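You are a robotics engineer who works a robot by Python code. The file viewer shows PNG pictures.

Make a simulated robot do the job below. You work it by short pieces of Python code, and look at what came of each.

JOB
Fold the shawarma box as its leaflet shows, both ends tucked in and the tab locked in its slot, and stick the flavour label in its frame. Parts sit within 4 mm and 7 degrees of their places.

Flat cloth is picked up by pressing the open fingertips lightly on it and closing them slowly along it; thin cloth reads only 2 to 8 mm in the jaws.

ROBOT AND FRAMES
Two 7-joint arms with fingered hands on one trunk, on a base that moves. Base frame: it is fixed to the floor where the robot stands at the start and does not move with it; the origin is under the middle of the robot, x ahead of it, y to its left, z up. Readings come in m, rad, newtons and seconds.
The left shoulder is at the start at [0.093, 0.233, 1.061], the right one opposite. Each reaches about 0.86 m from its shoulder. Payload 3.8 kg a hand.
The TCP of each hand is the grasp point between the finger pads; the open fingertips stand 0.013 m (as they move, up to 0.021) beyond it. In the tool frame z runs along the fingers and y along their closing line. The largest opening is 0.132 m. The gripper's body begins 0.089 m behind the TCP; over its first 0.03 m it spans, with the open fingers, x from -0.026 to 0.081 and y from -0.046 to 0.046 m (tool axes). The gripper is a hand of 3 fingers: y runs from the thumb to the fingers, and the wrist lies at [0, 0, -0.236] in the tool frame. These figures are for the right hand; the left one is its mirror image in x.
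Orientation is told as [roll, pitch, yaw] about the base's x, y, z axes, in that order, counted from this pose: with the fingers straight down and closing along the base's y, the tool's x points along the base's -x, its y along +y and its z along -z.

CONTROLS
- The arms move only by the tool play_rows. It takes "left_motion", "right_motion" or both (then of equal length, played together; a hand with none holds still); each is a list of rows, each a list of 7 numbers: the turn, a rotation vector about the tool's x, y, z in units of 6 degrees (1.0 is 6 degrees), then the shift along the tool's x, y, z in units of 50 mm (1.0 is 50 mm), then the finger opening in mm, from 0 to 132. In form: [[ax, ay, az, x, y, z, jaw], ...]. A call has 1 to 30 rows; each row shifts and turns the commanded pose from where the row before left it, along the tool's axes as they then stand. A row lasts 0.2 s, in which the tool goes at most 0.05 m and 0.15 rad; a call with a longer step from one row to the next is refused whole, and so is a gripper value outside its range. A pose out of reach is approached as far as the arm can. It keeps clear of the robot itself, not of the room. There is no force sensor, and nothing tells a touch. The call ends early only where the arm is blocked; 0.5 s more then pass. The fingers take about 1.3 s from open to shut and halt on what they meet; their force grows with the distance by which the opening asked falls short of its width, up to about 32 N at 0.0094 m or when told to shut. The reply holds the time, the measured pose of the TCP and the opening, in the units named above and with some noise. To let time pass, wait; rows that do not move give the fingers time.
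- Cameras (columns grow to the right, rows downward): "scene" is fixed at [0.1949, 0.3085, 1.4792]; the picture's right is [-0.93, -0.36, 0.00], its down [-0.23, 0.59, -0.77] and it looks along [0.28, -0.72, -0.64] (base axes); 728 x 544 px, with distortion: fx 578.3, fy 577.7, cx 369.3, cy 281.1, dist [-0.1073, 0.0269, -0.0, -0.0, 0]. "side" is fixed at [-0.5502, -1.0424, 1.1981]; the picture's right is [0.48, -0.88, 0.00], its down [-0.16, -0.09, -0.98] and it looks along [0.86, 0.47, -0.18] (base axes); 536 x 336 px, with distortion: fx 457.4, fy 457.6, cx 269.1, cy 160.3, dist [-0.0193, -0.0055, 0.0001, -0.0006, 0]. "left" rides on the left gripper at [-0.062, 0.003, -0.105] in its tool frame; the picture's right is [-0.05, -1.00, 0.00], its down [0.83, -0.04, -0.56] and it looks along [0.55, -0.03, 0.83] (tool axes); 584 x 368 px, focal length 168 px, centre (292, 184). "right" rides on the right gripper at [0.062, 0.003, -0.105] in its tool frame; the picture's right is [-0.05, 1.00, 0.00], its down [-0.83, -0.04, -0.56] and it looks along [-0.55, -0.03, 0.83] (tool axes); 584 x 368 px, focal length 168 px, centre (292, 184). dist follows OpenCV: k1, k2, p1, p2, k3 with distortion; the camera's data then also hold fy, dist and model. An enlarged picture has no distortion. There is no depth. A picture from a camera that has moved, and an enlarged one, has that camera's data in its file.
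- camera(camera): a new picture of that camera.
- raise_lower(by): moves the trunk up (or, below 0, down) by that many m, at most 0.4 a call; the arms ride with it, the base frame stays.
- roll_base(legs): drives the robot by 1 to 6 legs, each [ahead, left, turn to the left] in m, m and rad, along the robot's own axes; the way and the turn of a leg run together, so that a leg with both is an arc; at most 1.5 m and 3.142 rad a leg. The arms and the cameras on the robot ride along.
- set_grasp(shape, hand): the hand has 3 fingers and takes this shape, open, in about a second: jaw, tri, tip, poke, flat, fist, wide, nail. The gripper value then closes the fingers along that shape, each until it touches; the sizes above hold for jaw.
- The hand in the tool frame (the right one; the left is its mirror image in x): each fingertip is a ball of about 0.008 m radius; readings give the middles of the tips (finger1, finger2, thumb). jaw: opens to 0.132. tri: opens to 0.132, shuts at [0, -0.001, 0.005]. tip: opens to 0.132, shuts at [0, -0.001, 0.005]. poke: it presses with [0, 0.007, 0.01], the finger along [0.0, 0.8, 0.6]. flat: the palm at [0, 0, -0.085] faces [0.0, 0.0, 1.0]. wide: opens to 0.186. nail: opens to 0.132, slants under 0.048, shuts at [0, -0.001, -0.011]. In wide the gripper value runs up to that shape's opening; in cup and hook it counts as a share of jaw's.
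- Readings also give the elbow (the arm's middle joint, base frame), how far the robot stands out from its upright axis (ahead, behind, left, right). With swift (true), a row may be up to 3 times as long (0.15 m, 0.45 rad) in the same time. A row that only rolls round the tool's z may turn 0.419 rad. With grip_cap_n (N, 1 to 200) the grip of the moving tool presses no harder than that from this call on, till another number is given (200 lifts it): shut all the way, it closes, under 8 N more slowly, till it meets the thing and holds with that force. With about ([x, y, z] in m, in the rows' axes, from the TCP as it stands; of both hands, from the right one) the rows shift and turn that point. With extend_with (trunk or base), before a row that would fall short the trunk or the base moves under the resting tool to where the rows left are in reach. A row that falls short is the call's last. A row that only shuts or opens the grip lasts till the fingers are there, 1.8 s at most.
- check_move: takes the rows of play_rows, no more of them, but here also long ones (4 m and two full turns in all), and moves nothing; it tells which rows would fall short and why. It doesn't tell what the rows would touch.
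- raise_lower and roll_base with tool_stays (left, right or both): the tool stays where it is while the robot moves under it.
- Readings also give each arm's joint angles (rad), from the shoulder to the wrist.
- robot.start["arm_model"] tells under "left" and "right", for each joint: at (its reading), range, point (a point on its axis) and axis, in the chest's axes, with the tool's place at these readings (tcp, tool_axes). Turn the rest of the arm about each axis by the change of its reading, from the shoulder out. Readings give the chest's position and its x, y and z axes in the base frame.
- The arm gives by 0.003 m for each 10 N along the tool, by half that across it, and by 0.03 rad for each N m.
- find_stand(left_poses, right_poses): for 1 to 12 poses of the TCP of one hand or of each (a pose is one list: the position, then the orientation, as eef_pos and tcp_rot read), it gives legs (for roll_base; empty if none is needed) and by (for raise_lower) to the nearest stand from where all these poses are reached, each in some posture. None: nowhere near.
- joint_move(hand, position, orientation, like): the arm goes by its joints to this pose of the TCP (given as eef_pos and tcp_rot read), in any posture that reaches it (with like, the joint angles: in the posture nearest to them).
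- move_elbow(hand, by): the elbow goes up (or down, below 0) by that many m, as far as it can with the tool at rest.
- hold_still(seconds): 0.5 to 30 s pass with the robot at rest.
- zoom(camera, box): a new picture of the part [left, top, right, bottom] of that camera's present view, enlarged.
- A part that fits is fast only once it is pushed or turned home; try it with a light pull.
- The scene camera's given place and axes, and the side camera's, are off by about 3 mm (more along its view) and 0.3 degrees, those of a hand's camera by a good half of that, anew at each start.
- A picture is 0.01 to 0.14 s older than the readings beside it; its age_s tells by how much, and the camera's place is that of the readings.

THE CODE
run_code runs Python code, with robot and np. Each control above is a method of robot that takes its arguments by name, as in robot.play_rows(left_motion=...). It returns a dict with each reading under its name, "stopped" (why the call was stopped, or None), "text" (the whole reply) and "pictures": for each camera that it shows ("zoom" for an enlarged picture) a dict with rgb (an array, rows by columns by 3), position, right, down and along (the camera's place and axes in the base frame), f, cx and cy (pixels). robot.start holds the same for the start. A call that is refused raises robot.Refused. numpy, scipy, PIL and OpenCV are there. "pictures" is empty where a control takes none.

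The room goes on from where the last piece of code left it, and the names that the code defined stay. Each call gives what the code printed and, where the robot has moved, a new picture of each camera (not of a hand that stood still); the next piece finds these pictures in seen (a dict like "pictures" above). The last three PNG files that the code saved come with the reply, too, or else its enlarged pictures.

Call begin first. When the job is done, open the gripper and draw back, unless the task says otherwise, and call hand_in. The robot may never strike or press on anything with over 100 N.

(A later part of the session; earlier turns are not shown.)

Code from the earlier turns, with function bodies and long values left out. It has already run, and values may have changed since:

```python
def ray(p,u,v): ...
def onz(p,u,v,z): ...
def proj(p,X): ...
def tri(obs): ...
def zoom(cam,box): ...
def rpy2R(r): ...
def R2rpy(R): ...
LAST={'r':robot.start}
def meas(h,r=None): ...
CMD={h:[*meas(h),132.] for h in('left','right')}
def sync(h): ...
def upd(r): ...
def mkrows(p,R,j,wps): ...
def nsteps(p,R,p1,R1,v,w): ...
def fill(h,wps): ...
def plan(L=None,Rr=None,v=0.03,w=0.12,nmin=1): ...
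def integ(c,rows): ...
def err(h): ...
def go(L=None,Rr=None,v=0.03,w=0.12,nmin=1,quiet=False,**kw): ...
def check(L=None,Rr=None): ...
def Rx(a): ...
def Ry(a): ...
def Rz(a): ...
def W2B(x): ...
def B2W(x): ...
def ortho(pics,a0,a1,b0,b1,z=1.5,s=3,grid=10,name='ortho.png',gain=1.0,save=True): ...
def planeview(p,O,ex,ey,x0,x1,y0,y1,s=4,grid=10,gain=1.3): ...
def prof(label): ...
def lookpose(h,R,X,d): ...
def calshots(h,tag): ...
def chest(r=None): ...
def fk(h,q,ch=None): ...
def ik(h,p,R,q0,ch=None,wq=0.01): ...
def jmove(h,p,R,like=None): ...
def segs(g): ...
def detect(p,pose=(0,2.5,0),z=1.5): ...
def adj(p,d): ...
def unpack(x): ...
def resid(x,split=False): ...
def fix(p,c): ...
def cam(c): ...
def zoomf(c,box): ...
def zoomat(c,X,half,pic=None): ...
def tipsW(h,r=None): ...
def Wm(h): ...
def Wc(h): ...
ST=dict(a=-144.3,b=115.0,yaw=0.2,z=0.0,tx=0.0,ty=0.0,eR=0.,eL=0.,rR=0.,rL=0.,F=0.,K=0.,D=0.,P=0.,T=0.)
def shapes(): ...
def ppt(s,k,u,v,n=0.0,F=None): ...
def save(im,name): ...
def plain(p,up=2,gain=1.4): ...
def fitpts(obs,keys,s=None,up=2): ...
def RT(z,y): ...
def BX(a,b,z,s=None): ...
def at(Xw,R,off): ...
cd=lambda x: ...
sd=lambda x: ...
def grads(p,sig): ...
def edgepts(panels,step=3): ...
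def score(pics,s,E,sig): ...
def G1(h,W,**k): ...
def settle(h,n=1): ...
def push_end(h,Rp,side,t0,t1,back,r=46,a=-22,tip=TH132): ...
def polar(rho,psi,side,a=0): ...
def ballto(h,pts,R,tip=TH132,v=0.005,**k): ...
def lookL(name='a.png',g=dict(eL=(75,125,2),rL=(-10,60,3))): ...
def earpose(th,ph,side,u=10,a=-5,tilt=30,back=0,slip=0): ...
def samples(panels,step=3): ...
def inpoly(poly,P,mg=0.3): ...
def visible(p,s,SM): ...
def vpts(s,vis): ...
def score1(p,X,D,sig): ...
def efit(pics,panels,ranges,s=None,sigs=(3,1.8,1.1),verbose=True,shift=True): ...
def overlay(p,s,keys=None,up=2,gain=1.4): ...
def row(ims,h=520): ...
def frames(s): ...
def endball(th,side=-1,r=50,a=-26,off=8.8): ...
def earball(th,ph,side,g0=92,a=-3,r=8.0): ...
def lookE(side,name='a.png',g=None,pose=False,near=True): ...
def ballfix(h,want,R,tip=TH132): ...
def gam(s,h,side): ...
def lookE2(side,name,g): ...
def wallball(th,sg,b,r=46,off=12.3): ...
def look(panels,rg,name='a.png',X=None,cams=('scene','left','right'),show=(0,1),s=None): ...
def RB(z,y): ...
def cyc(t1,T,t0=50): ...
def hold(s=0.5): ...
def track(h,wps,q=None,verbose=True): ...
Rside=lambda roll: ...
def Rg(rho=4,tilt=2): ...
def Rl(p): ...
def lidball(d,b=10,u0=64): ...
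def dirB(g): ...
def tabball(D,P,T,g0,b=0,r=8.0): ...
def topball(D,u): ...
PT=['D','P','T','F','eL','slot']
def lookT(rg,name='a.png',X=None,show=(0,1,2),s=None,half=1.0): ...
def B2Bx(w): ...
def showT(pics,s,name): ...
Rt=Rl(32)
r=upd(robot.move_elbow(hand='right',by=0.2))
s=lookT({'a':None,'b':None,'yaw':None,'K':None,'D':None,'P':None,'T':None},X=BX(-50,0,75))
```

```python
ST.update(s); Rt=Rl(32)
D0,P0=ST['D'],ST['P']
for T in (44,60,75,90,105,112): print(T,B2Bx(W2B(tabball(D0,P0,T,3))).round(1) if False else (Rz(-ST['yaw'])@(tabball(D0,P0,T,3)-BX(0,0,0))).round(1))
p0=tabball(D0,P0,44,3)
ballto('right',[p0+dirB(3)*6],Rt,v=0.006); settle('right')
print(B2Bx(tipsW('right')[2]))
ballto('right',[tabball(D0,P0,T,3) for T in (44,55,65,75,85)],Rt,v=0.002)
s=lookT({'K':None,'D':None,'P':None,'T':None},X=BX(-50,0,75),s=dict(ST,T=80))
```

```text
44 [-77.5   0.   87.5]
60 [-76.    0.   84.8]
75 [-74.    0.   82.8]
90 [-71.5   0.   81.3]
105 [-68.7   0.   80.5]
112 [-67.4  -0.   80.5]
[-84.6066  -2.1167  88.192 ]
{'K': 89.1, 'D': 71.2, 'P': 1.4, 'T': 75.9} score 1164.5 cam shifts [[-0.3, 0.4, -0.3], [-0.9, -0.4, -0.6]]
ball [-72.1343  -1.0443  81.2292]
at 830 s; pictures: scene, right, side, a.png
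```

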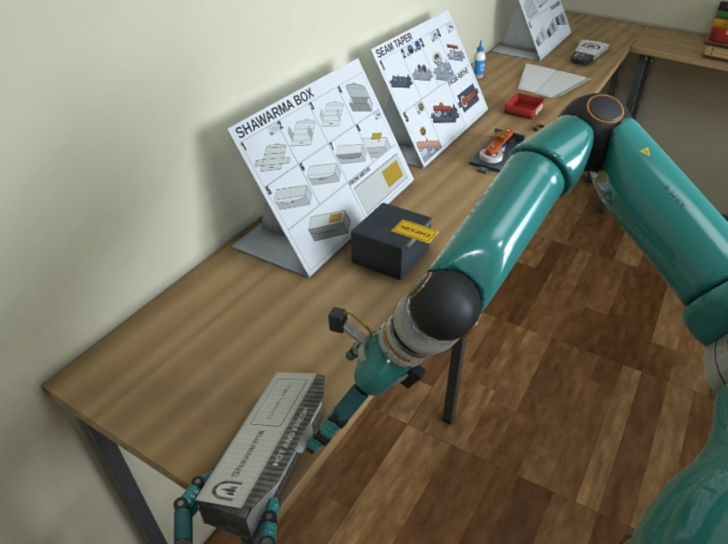

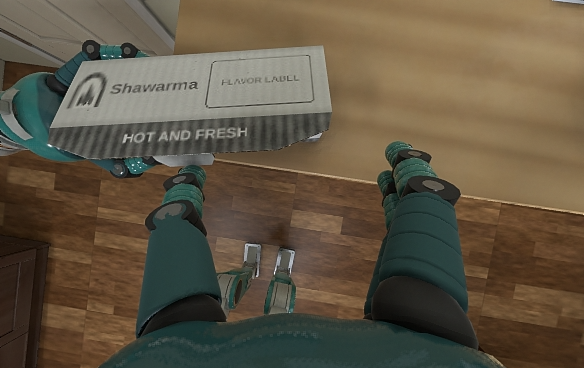

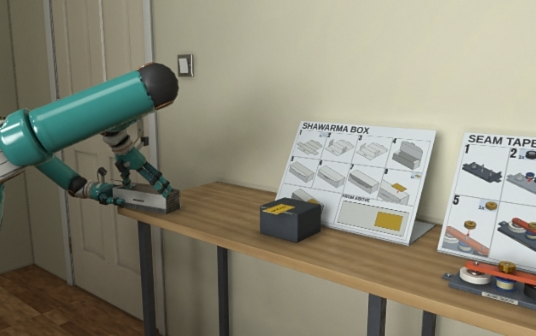

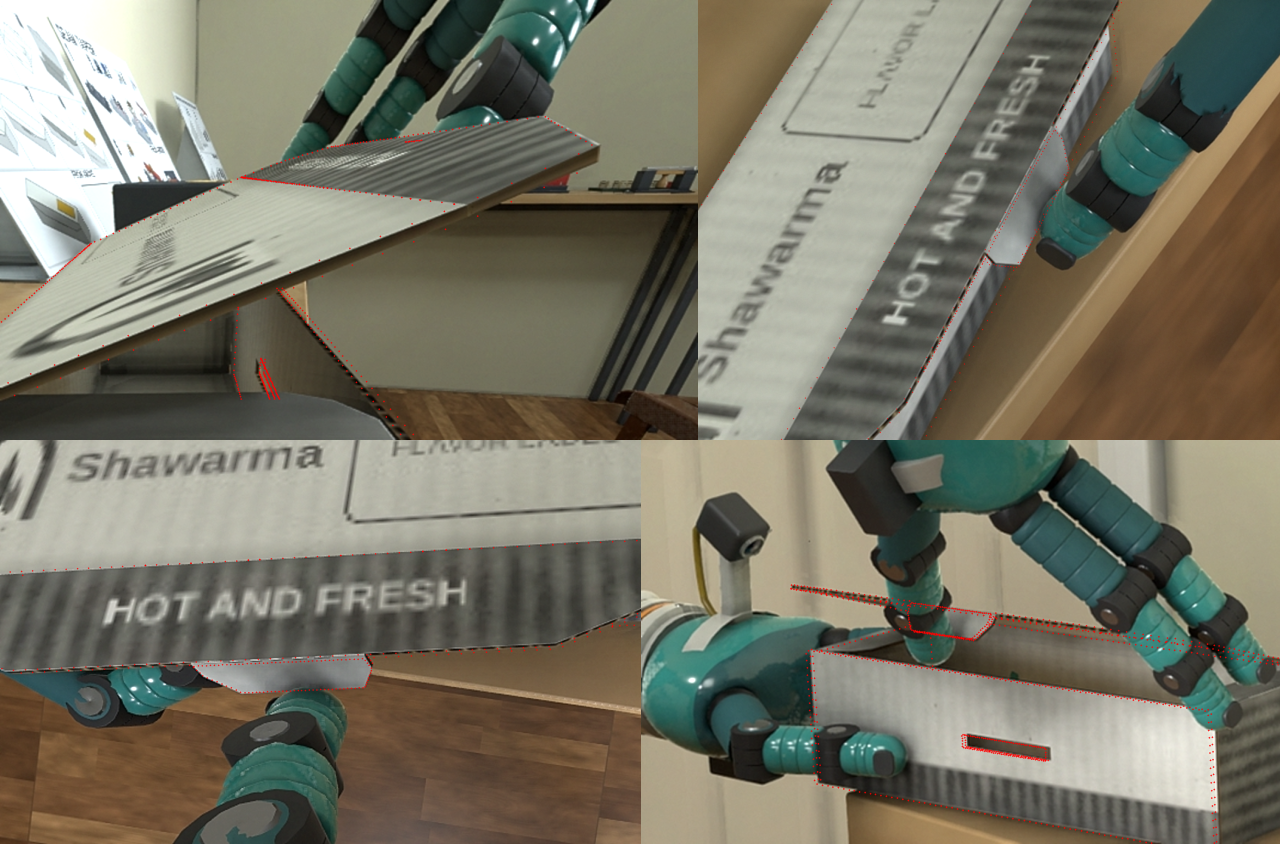

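```python
off=dirB(3)*-1.8
ballto('right',[tabball(D0,P0,T,3)+off+np.array([0,0,0.8]) for T in (85,95,105)],Rt,v=0.0015)
s=lookT({'K':None,'D':None,'P':None,'T':None},X=BX(-50,0,75),s=dict(s,T=102))
```

```text
{'K': 89.1, 'D': 70.0, 'P': 0.3, 'T': 105.4} score 1194.4 cam shifts [[-0.1, 0.2, -0.4], [-1.9, -1.0, -0.2]]
ball [-68.172   -1.5914  80.0454]
at 832 s; pictures: scene, right, side, a.png
```

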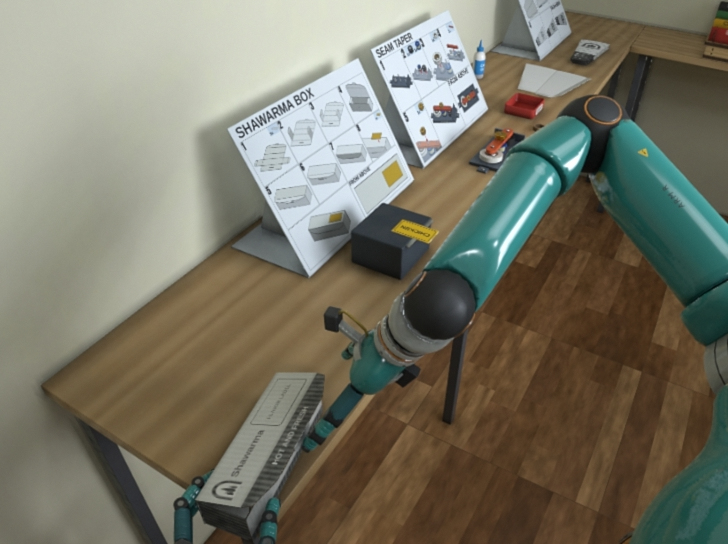

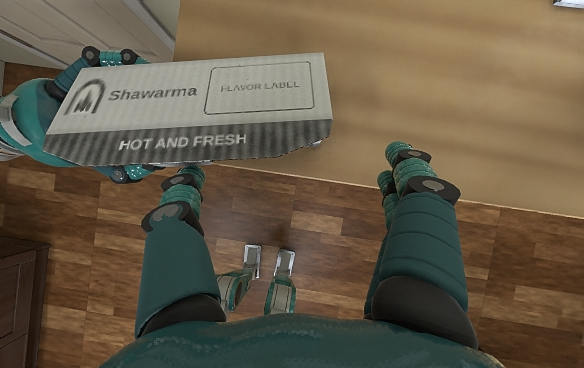

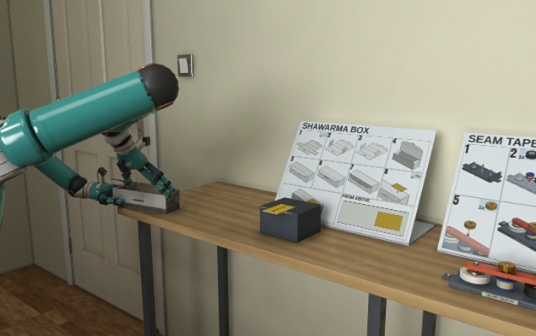

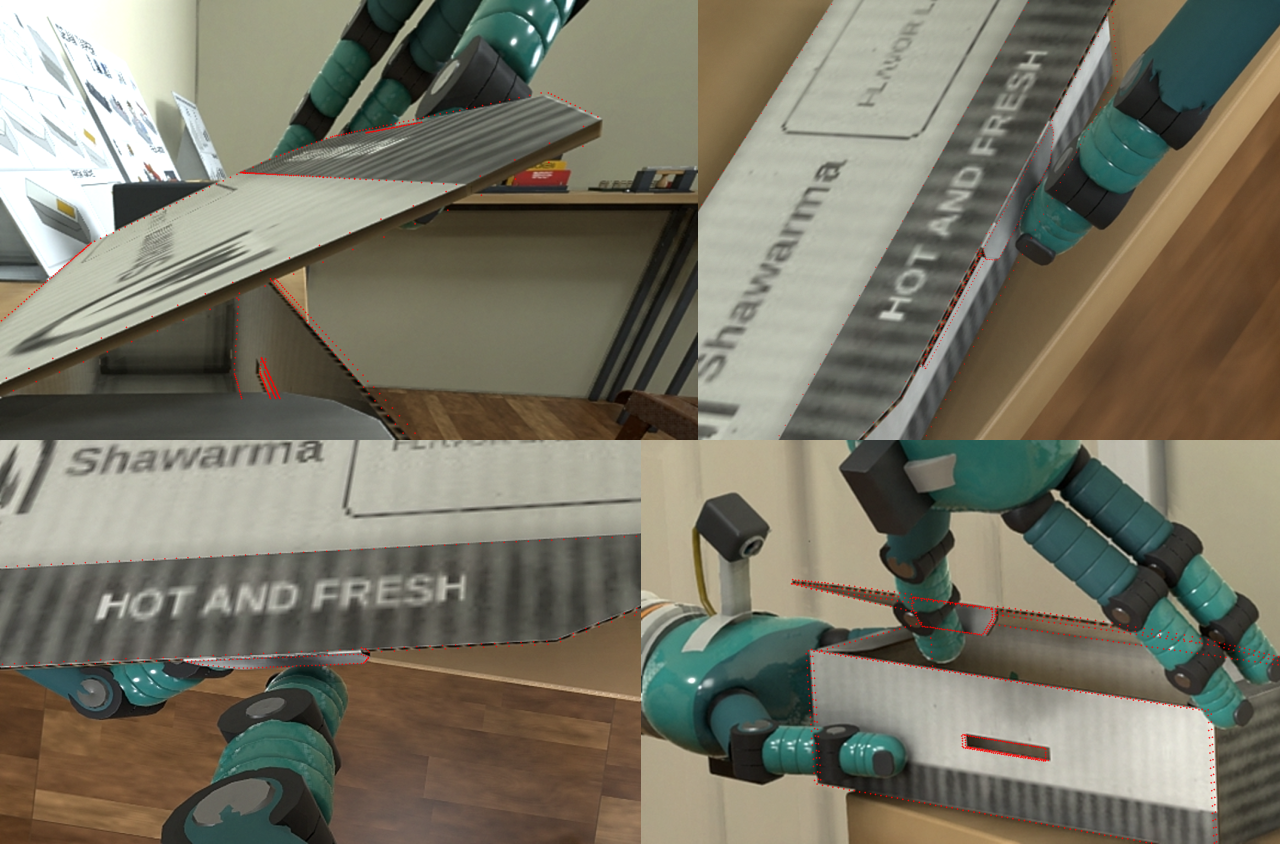

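```python
pb=tabball(D0,P0,105,3)+off+np.array([0,0,0.8])
ballto('right',[pb-dirB(-5)*1.0],Rt,v=0.0015)
hold(18)
s=lookT({'K':None,'D':None,'P':None,'T':None},X=BX(-50,0,75),s=dict(s,T=108),name='b.png')
ballto('right',[pb+dirB(0)*5,pb+dirB(0)*22],Rt,v=0.003)
hold(2)
s=lookT({'K':None,'D':None,'P':None,'T':(70,110,2)},X=BX(-50,0,75),s=dict(s,T=90))
```

```text
{'K': 92.1, 'D': 67.4, 'P': 4.6, 'T': 112.1} score 780.9 cam shifts [[-1.3, 0.3, -1.6], [0.9, -1.1, 0.8]]
ball [-65.7473  -2.0255  81.7226]
{'K': 93.2, 'D': 62.9, 'P': 16.9, 'T': 95.2} score 921.6 cam shifts [[-1.1, -1.0, -2.0], [-0.5, 0.9, 2.3]]
ball [-88.7605  -3.0673  81.3226]
at 854 s; pictures: scene, right, side, b.png, a.png
```

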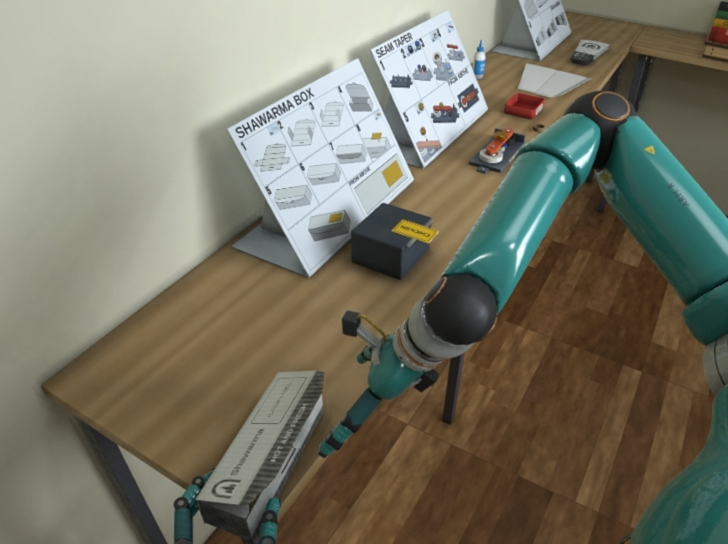

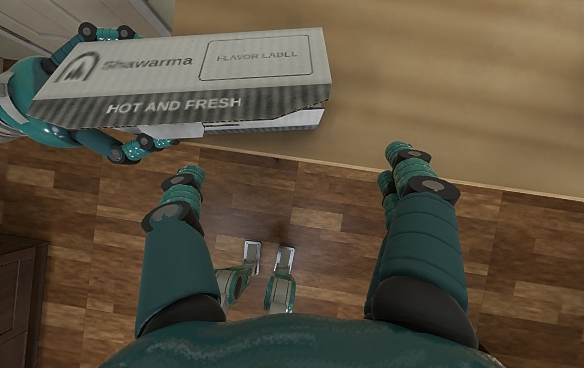

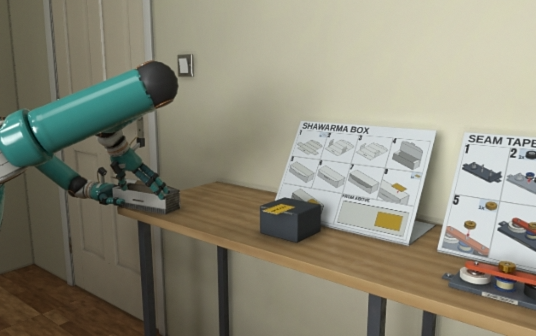

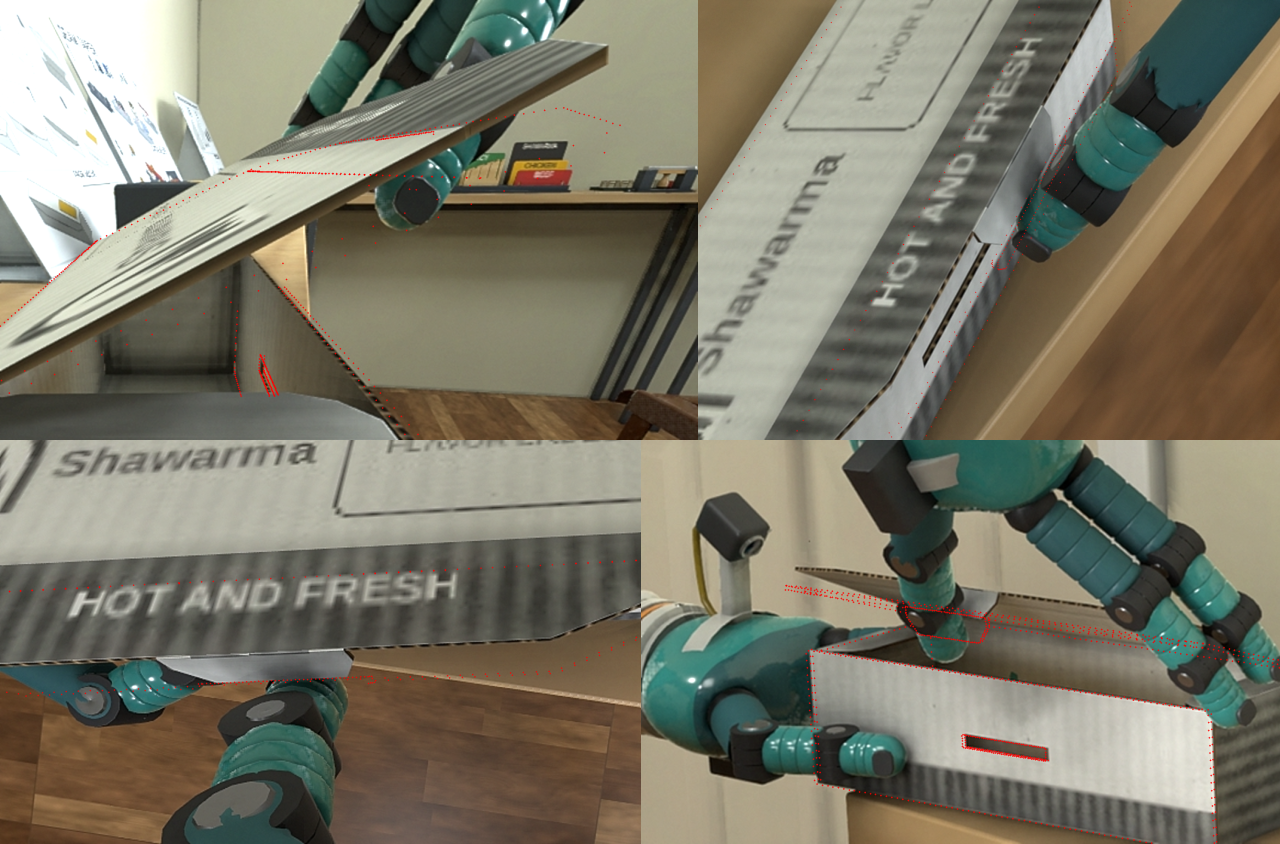

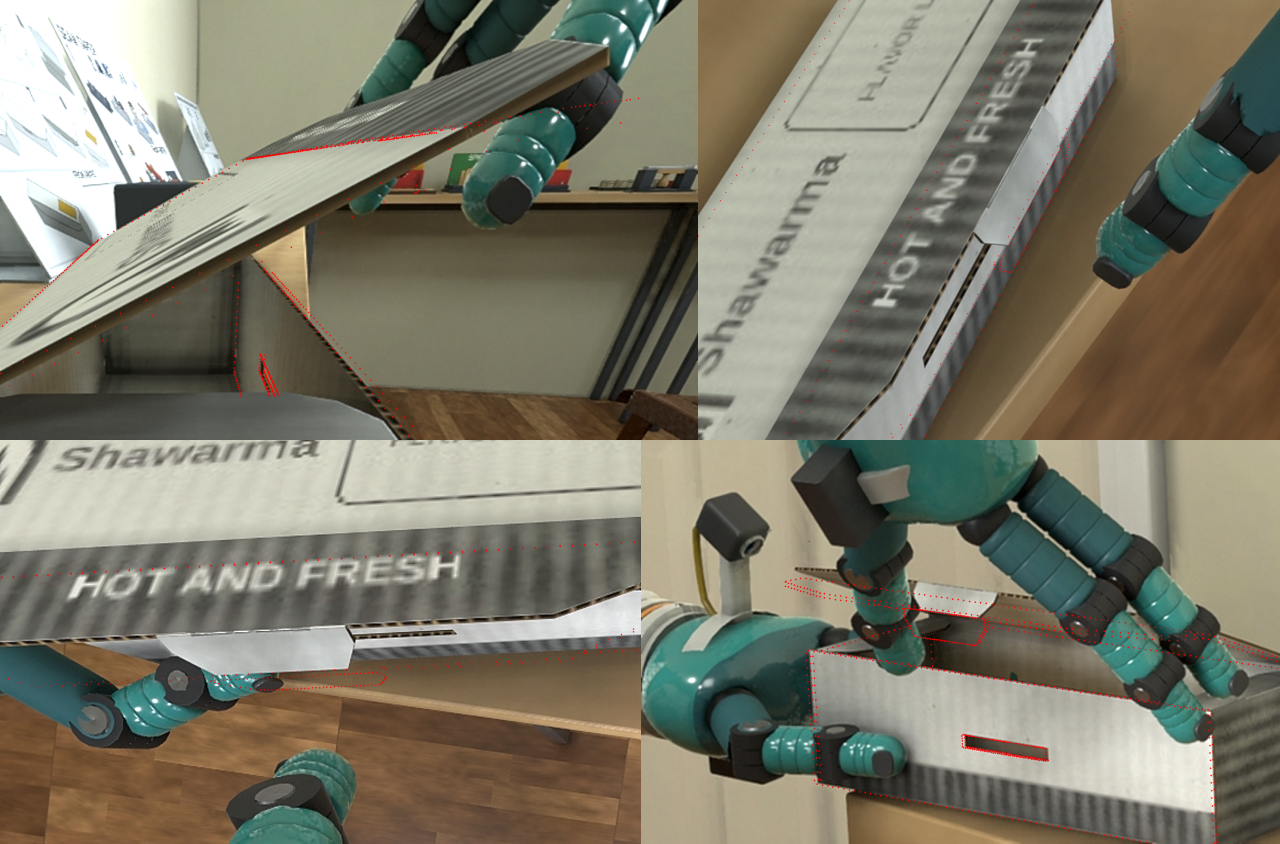

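```python
pics=LAST['pics']
s=efit(pics,PT,{'D':(58,70,1),'T':(60,100,2)},s=dict(ST,P=0.5))
s=efit(pics,PT,{'K':None,'D':None,'P':None,'T':None},s=s)
showT(pics,s,'a.png')
```

```text
{'D': 65.2, 'T': 81.3} score 1546.9 cam shifts [[-0.3, 3.0, -0.7], [-0.9, -0.4, 0.2]]
{'K': 90.1, 'D': 65.0, 'P': 1.3, 'T': 81.7} score 1582.4 cam shifts [[-1.1, 1.9, -0.4], [-0.9, -0.5, 0.4]]
at 854 s; pictures: a.png
```

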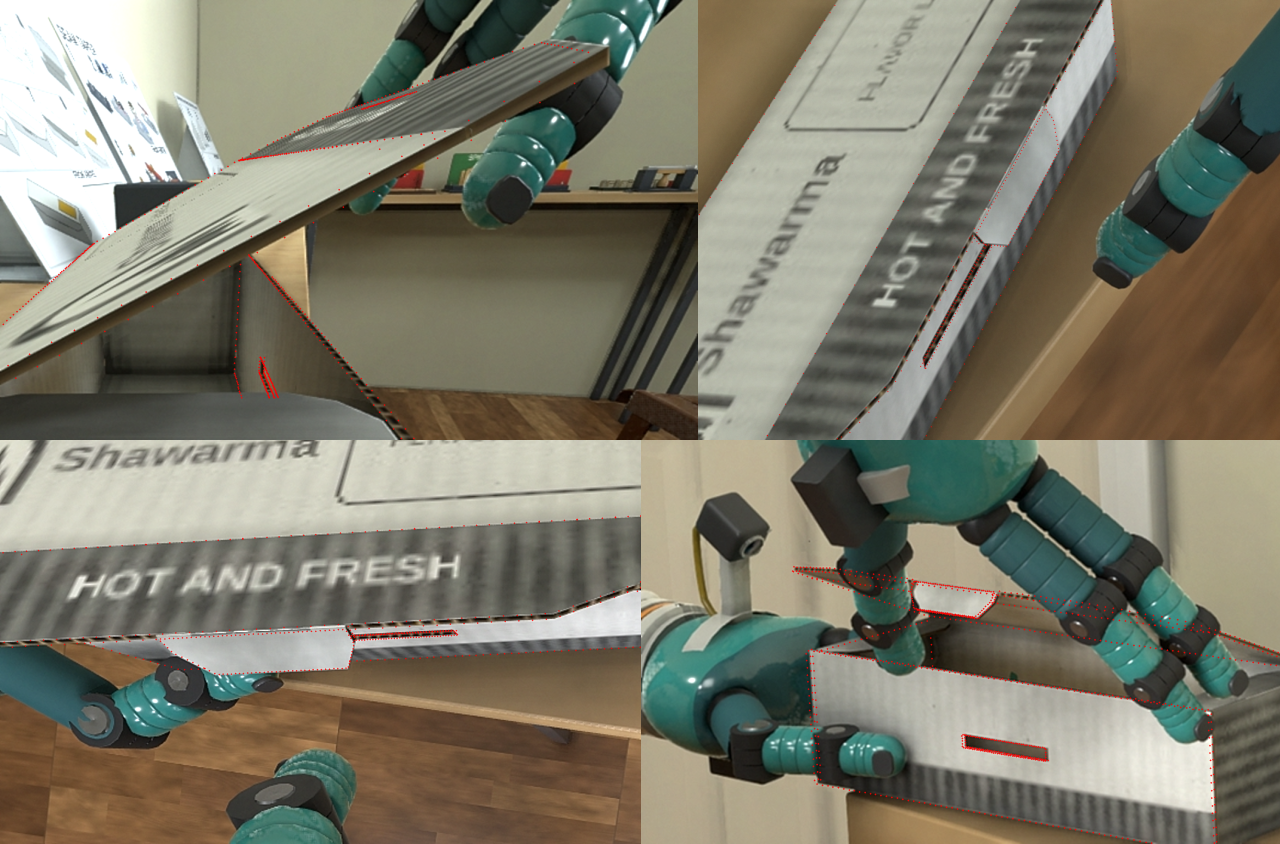

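```python
ST.update(s); D0,P0=ST['D'],ST['P']
W2x=lambda p:(Rz(-ST['yaw'])@(np.array(p)-BX(0,0,0))).round(1)
for T in (82,90,100,112): print(T,W2x(tabball(D0,P0,T,26)))
p0=tabball(D0,P0,82,26)
ballto('right',[BX(-88,0,100),p0+dirB(26)*5],Rt,v=0.006); settle('right')
print(B2Bx(tipsW('right')[2]),W2x(p0+dirB(26)*5))
ballto('right',[tabball(D0,P0,T,26)-dirB(10)*0.8*(T-82)/30 for T in (82,92,102,112)],Rt,v=0.0015)
s=lookT({'K':None,'D':None,'P':None,'T':None},X=BX(-50,0,80),s=dict(ST,T=108))
```

```text
82 [-69.4   0.   94.4]
90 [-68.1  -0.   93.6]
100 [-66.5  -0.   92.9]
112 [-64.8   0.   92.5]
[-74.3645   1.2694  95.8206] [-73.9  -0.   96.6]
{'K': 89.3, 'D': 65.7, 'P': 0.4, 'T': 110.8} score 1250.7 cam shifts [[-0.4, 1.8, -0.2], [-2.1, -0.0, 0.6]]
ball [-64.5831   1.4625  93.0226]
at 859 s; pictures: scene, right, side, a.png
```

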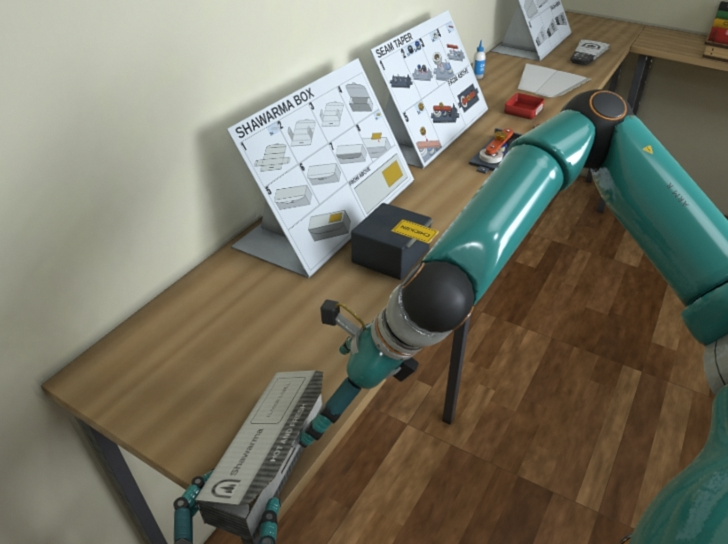

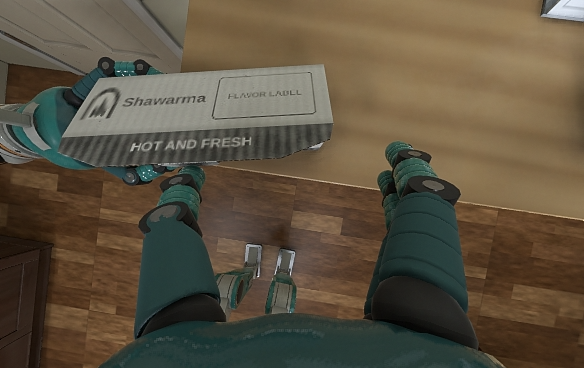

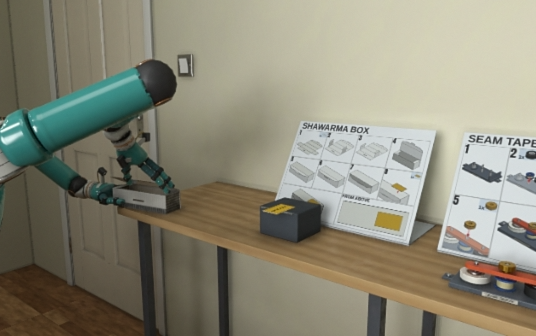

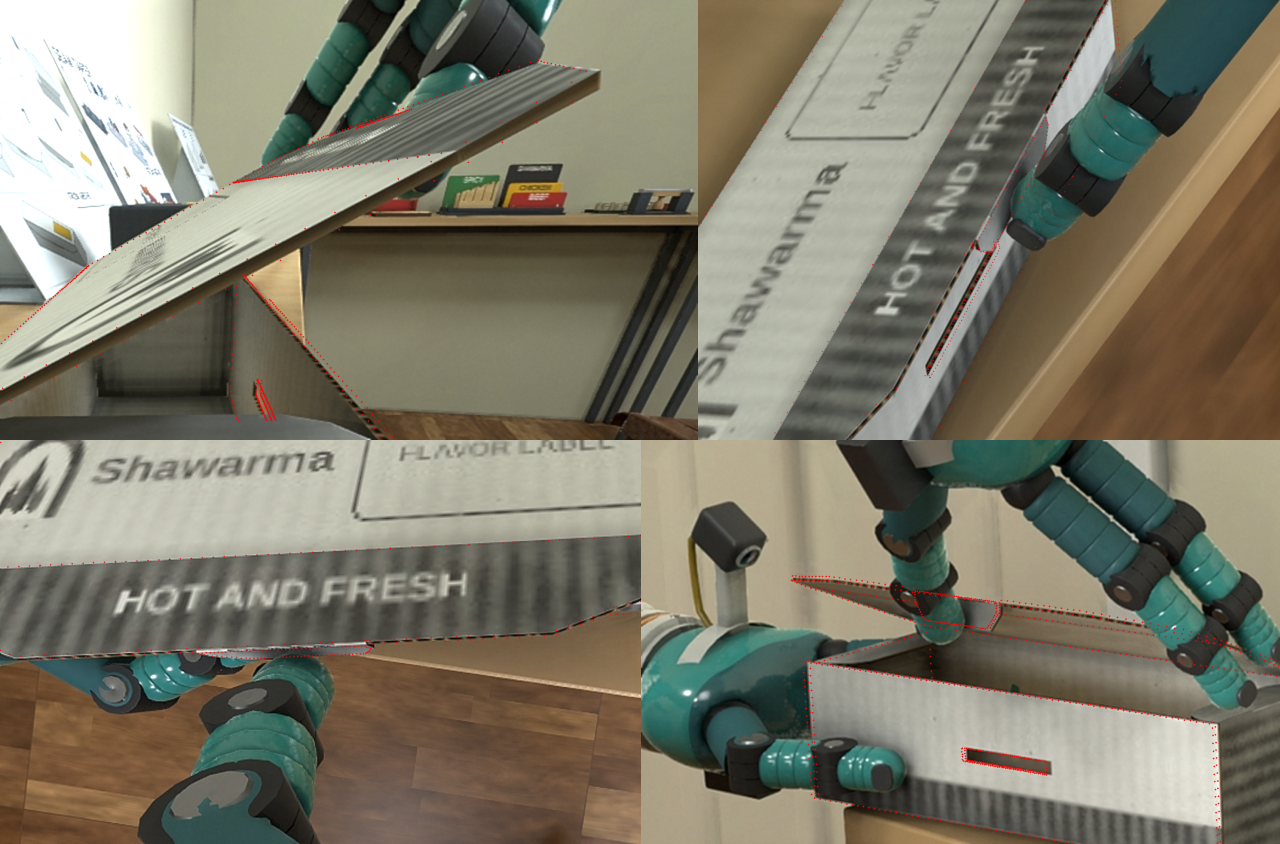

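```python
hold(10)
s=lookT({'K':None,'D':(60,68,1),'P':None,'T':(96,120,2)},X=BX(-50,0,80),s=s,name='b.png')
pb=tabball(D0,P0,112,26)
ballto('right',[pb+dirB(10)*5,pb+dirB(10)*22],Rt,v=0.003)
hold(1)
s=lookT({'K':None,'D':(60,68,1),'P':None,'T':(76,104,2)},X=BX(-50,0,80),s=dict(s,T=90))
```

```text
{'K': 89.3, 'D': 65.8, 'P': 0.4, 'T': 117.5} score 1255.3 cam shifts [[-0.3, 1.1, -0.6], [-1.9, -0.1, -0.0]]
ball [-64.4349   1.0618  92.4084]
{'K': 90.1, 'D': 64.6, 'P': 1.1, 'T': 84.8} score 1540.5 cam shifts [[-0.9, 0.5, -0.4], [-1.9, -0.4, 0.7]]
ball [-87.1731  -0.4913  97.4944]
at 872 s; pictures: scene, right, side, b.png, a.png
```

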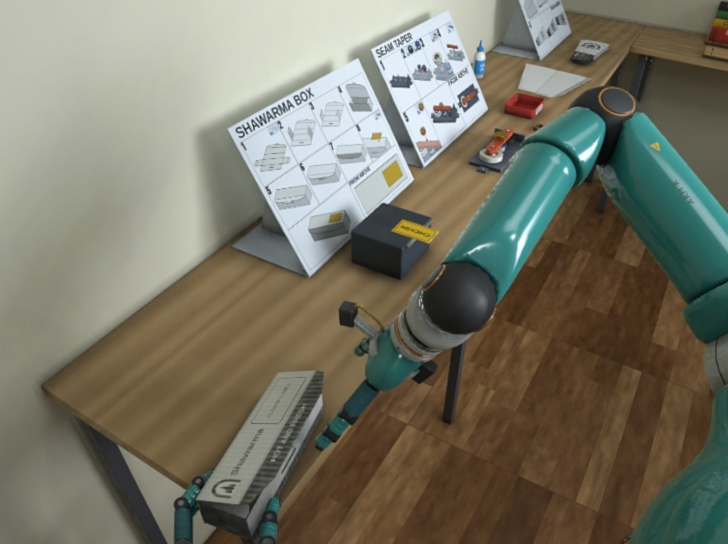

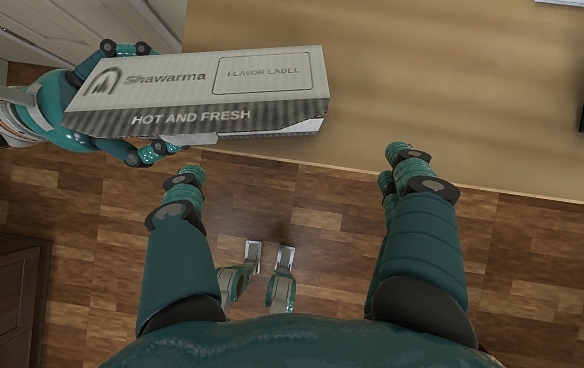

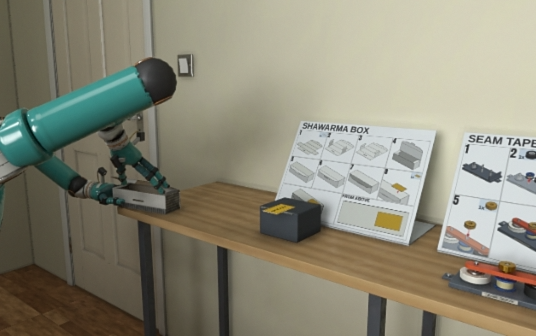

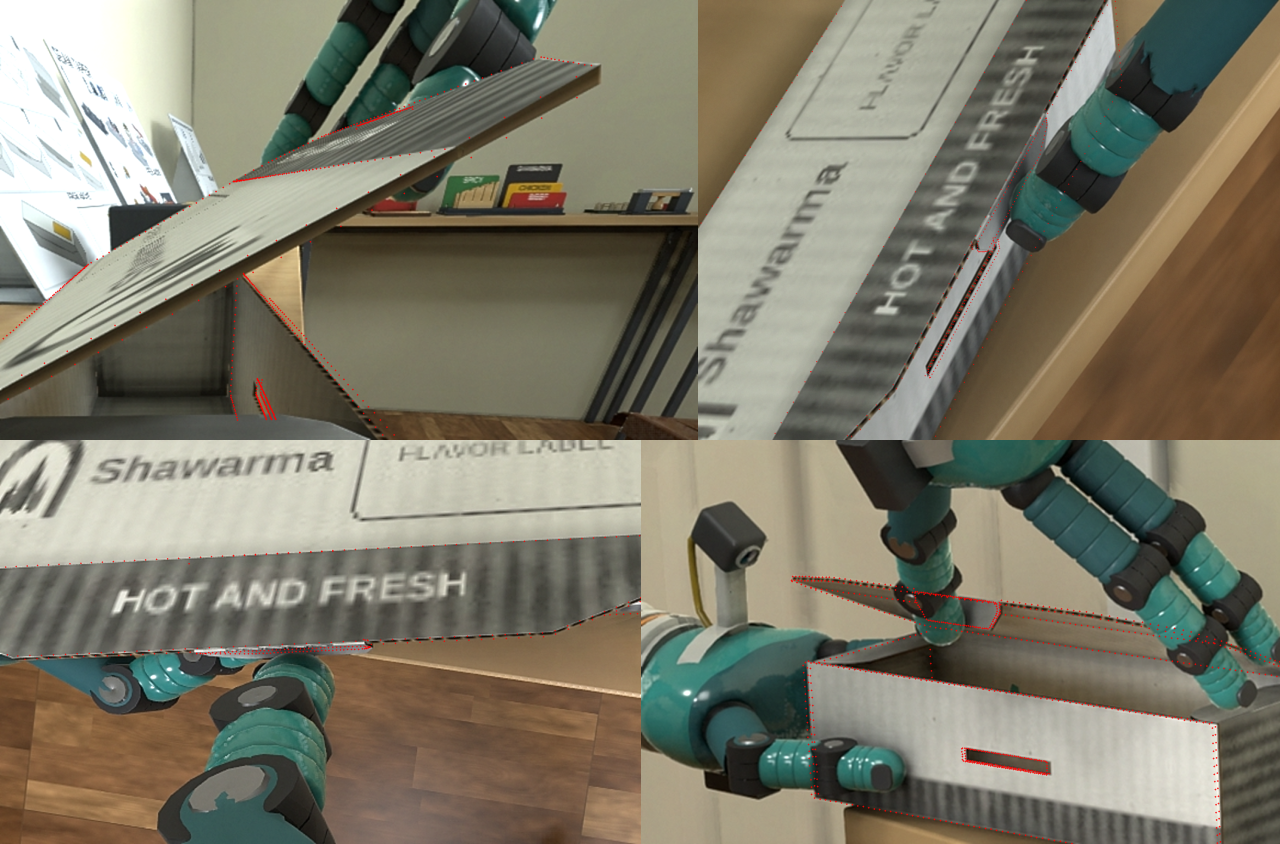

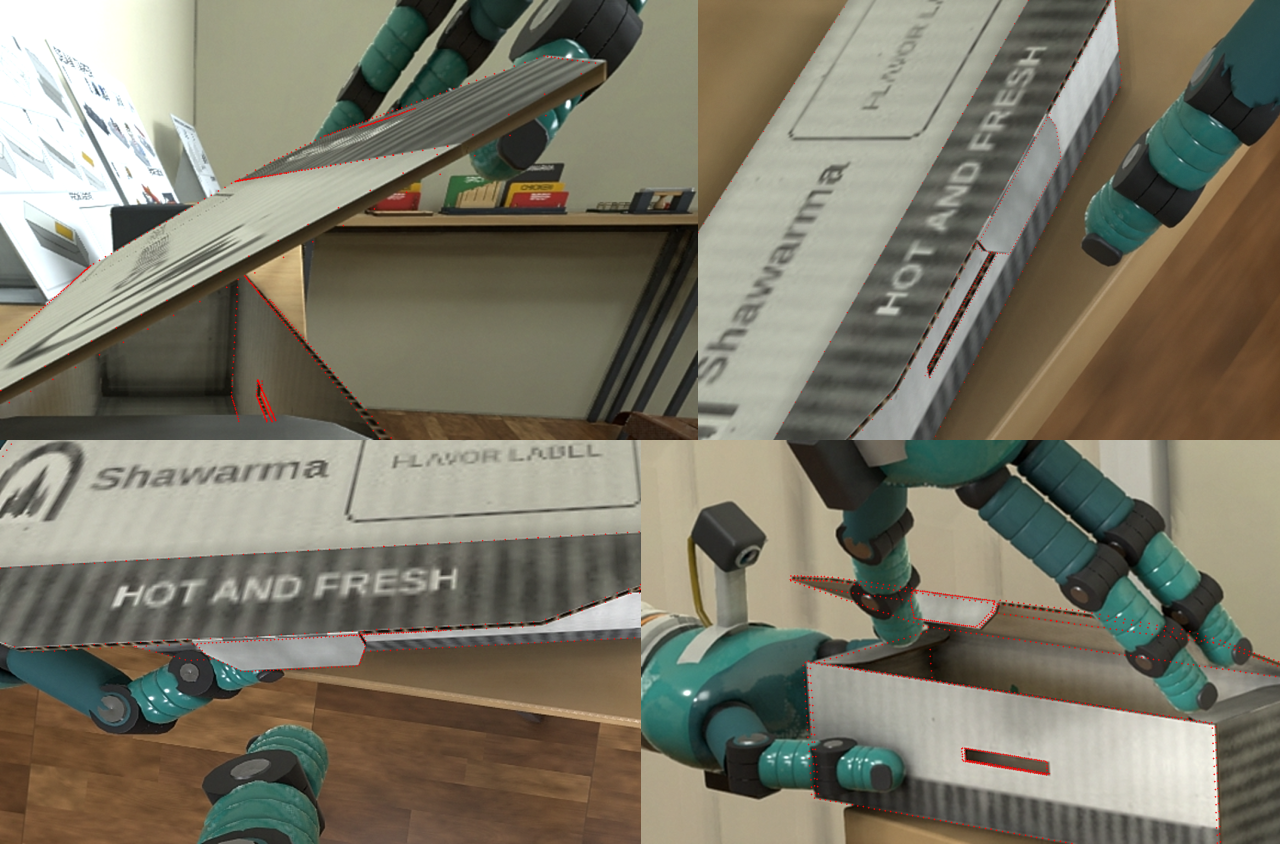

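```python
ST.update(s); D0,P0=ST['D'],ST['P']
p0=tabball(D0,P0,85,24)
ballto('right',[p0+dirB(24)*5],Rt,v=0.006); settle('right')
print(B2Bx(tipsW('right')[2]),W2x(p0+dirB(24)*5))
pts=[tabball(D0,P0,T,24)-dirB(10)*1.0*(T-85)/36 for T in (85,97,109,121)]
print([W2x(p) for p in pts])
ballto('right',pts,Rt,v=0.0015)
hold(3)
s=lookT({'a':None,'yaw':None,'K':None,'D':None,'P':None,'T':(106,130,2)},X=BX(-50,0,80),s=dict(ST,T=118),name='b.png')
```

```text
[-73.0792  -1.0431  97.1224] [-73.4   0.   96.6]
[array([-68.8,  -0. ,  94.5]), array([-66.5,  -0. ,  93.4]), array([-64.3,  -0. ,  92.8]), array([-62.4,  -0. ,  92.6])]
{'a': -99.8, 'yaw': 10.8, 'K': 90.4, 'D': 64.0, 'P': 0.8, 'T': 124.0} score 1424.9 cam shifts [[-0.5, 1.1, -0.4], [-1.4, -0.1, 0.0]]
ball [-63.3159   0.5462  92.4607]
at 879 s; pictures: scene, right, side, b.png
```

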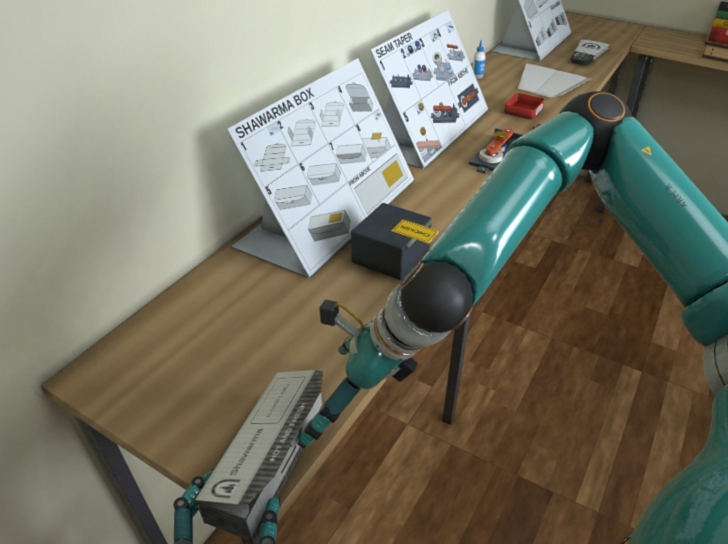

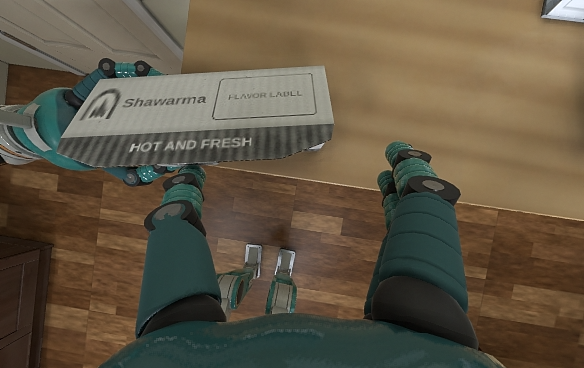

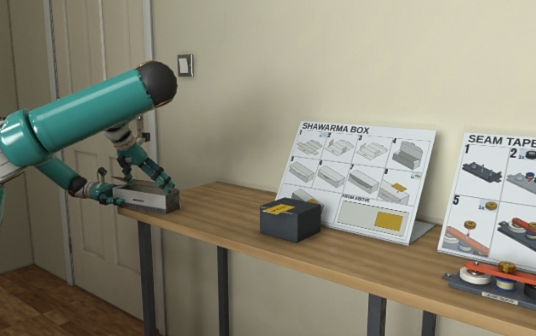

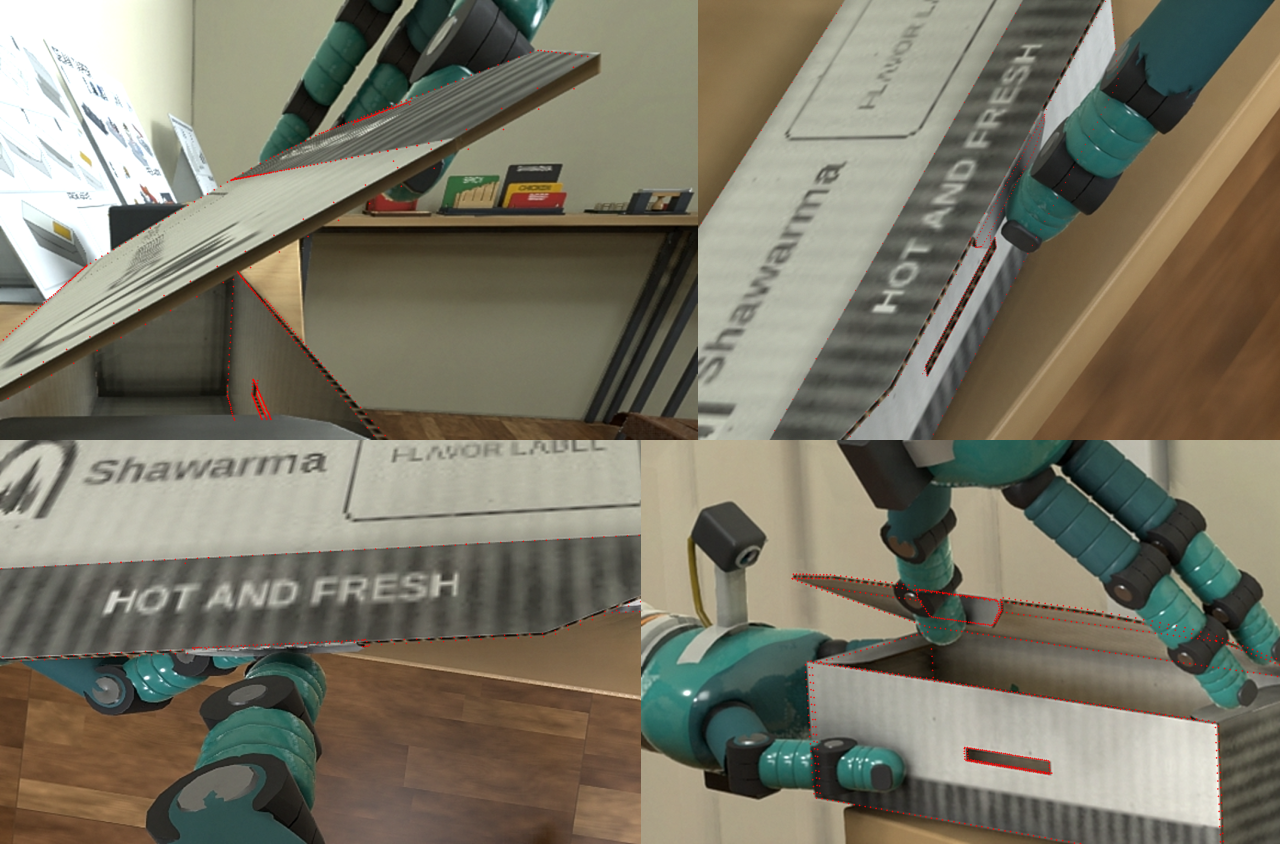

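```python
hold(9)
pb=pts[-1]
ballto('right',[pb+dirB(10)*6,pb+dirB(10)*24],Rt,v=0.003)
hold(1)
s=lookT({'a':None,'yaw':None,'K':None,'D':(58,68,1),'P':None,'T':(76,104,2)},X=BX(-50,0,80),s=dict(ST,T=90))
```

```text
{'a': -100.4, 'yaw': 10.6, 'K': 90.5, 'D': 63.7, 'P': 0.5, 'T': 92.5} score 1578.0 cam shifts [[-0.6, 1.3, -0.5], [-0.8, -0.3, -0.0]]
ball [-88.3965  -0.3694  97.2224]
at 891 s; pictures: scene, right, side, a.png
```

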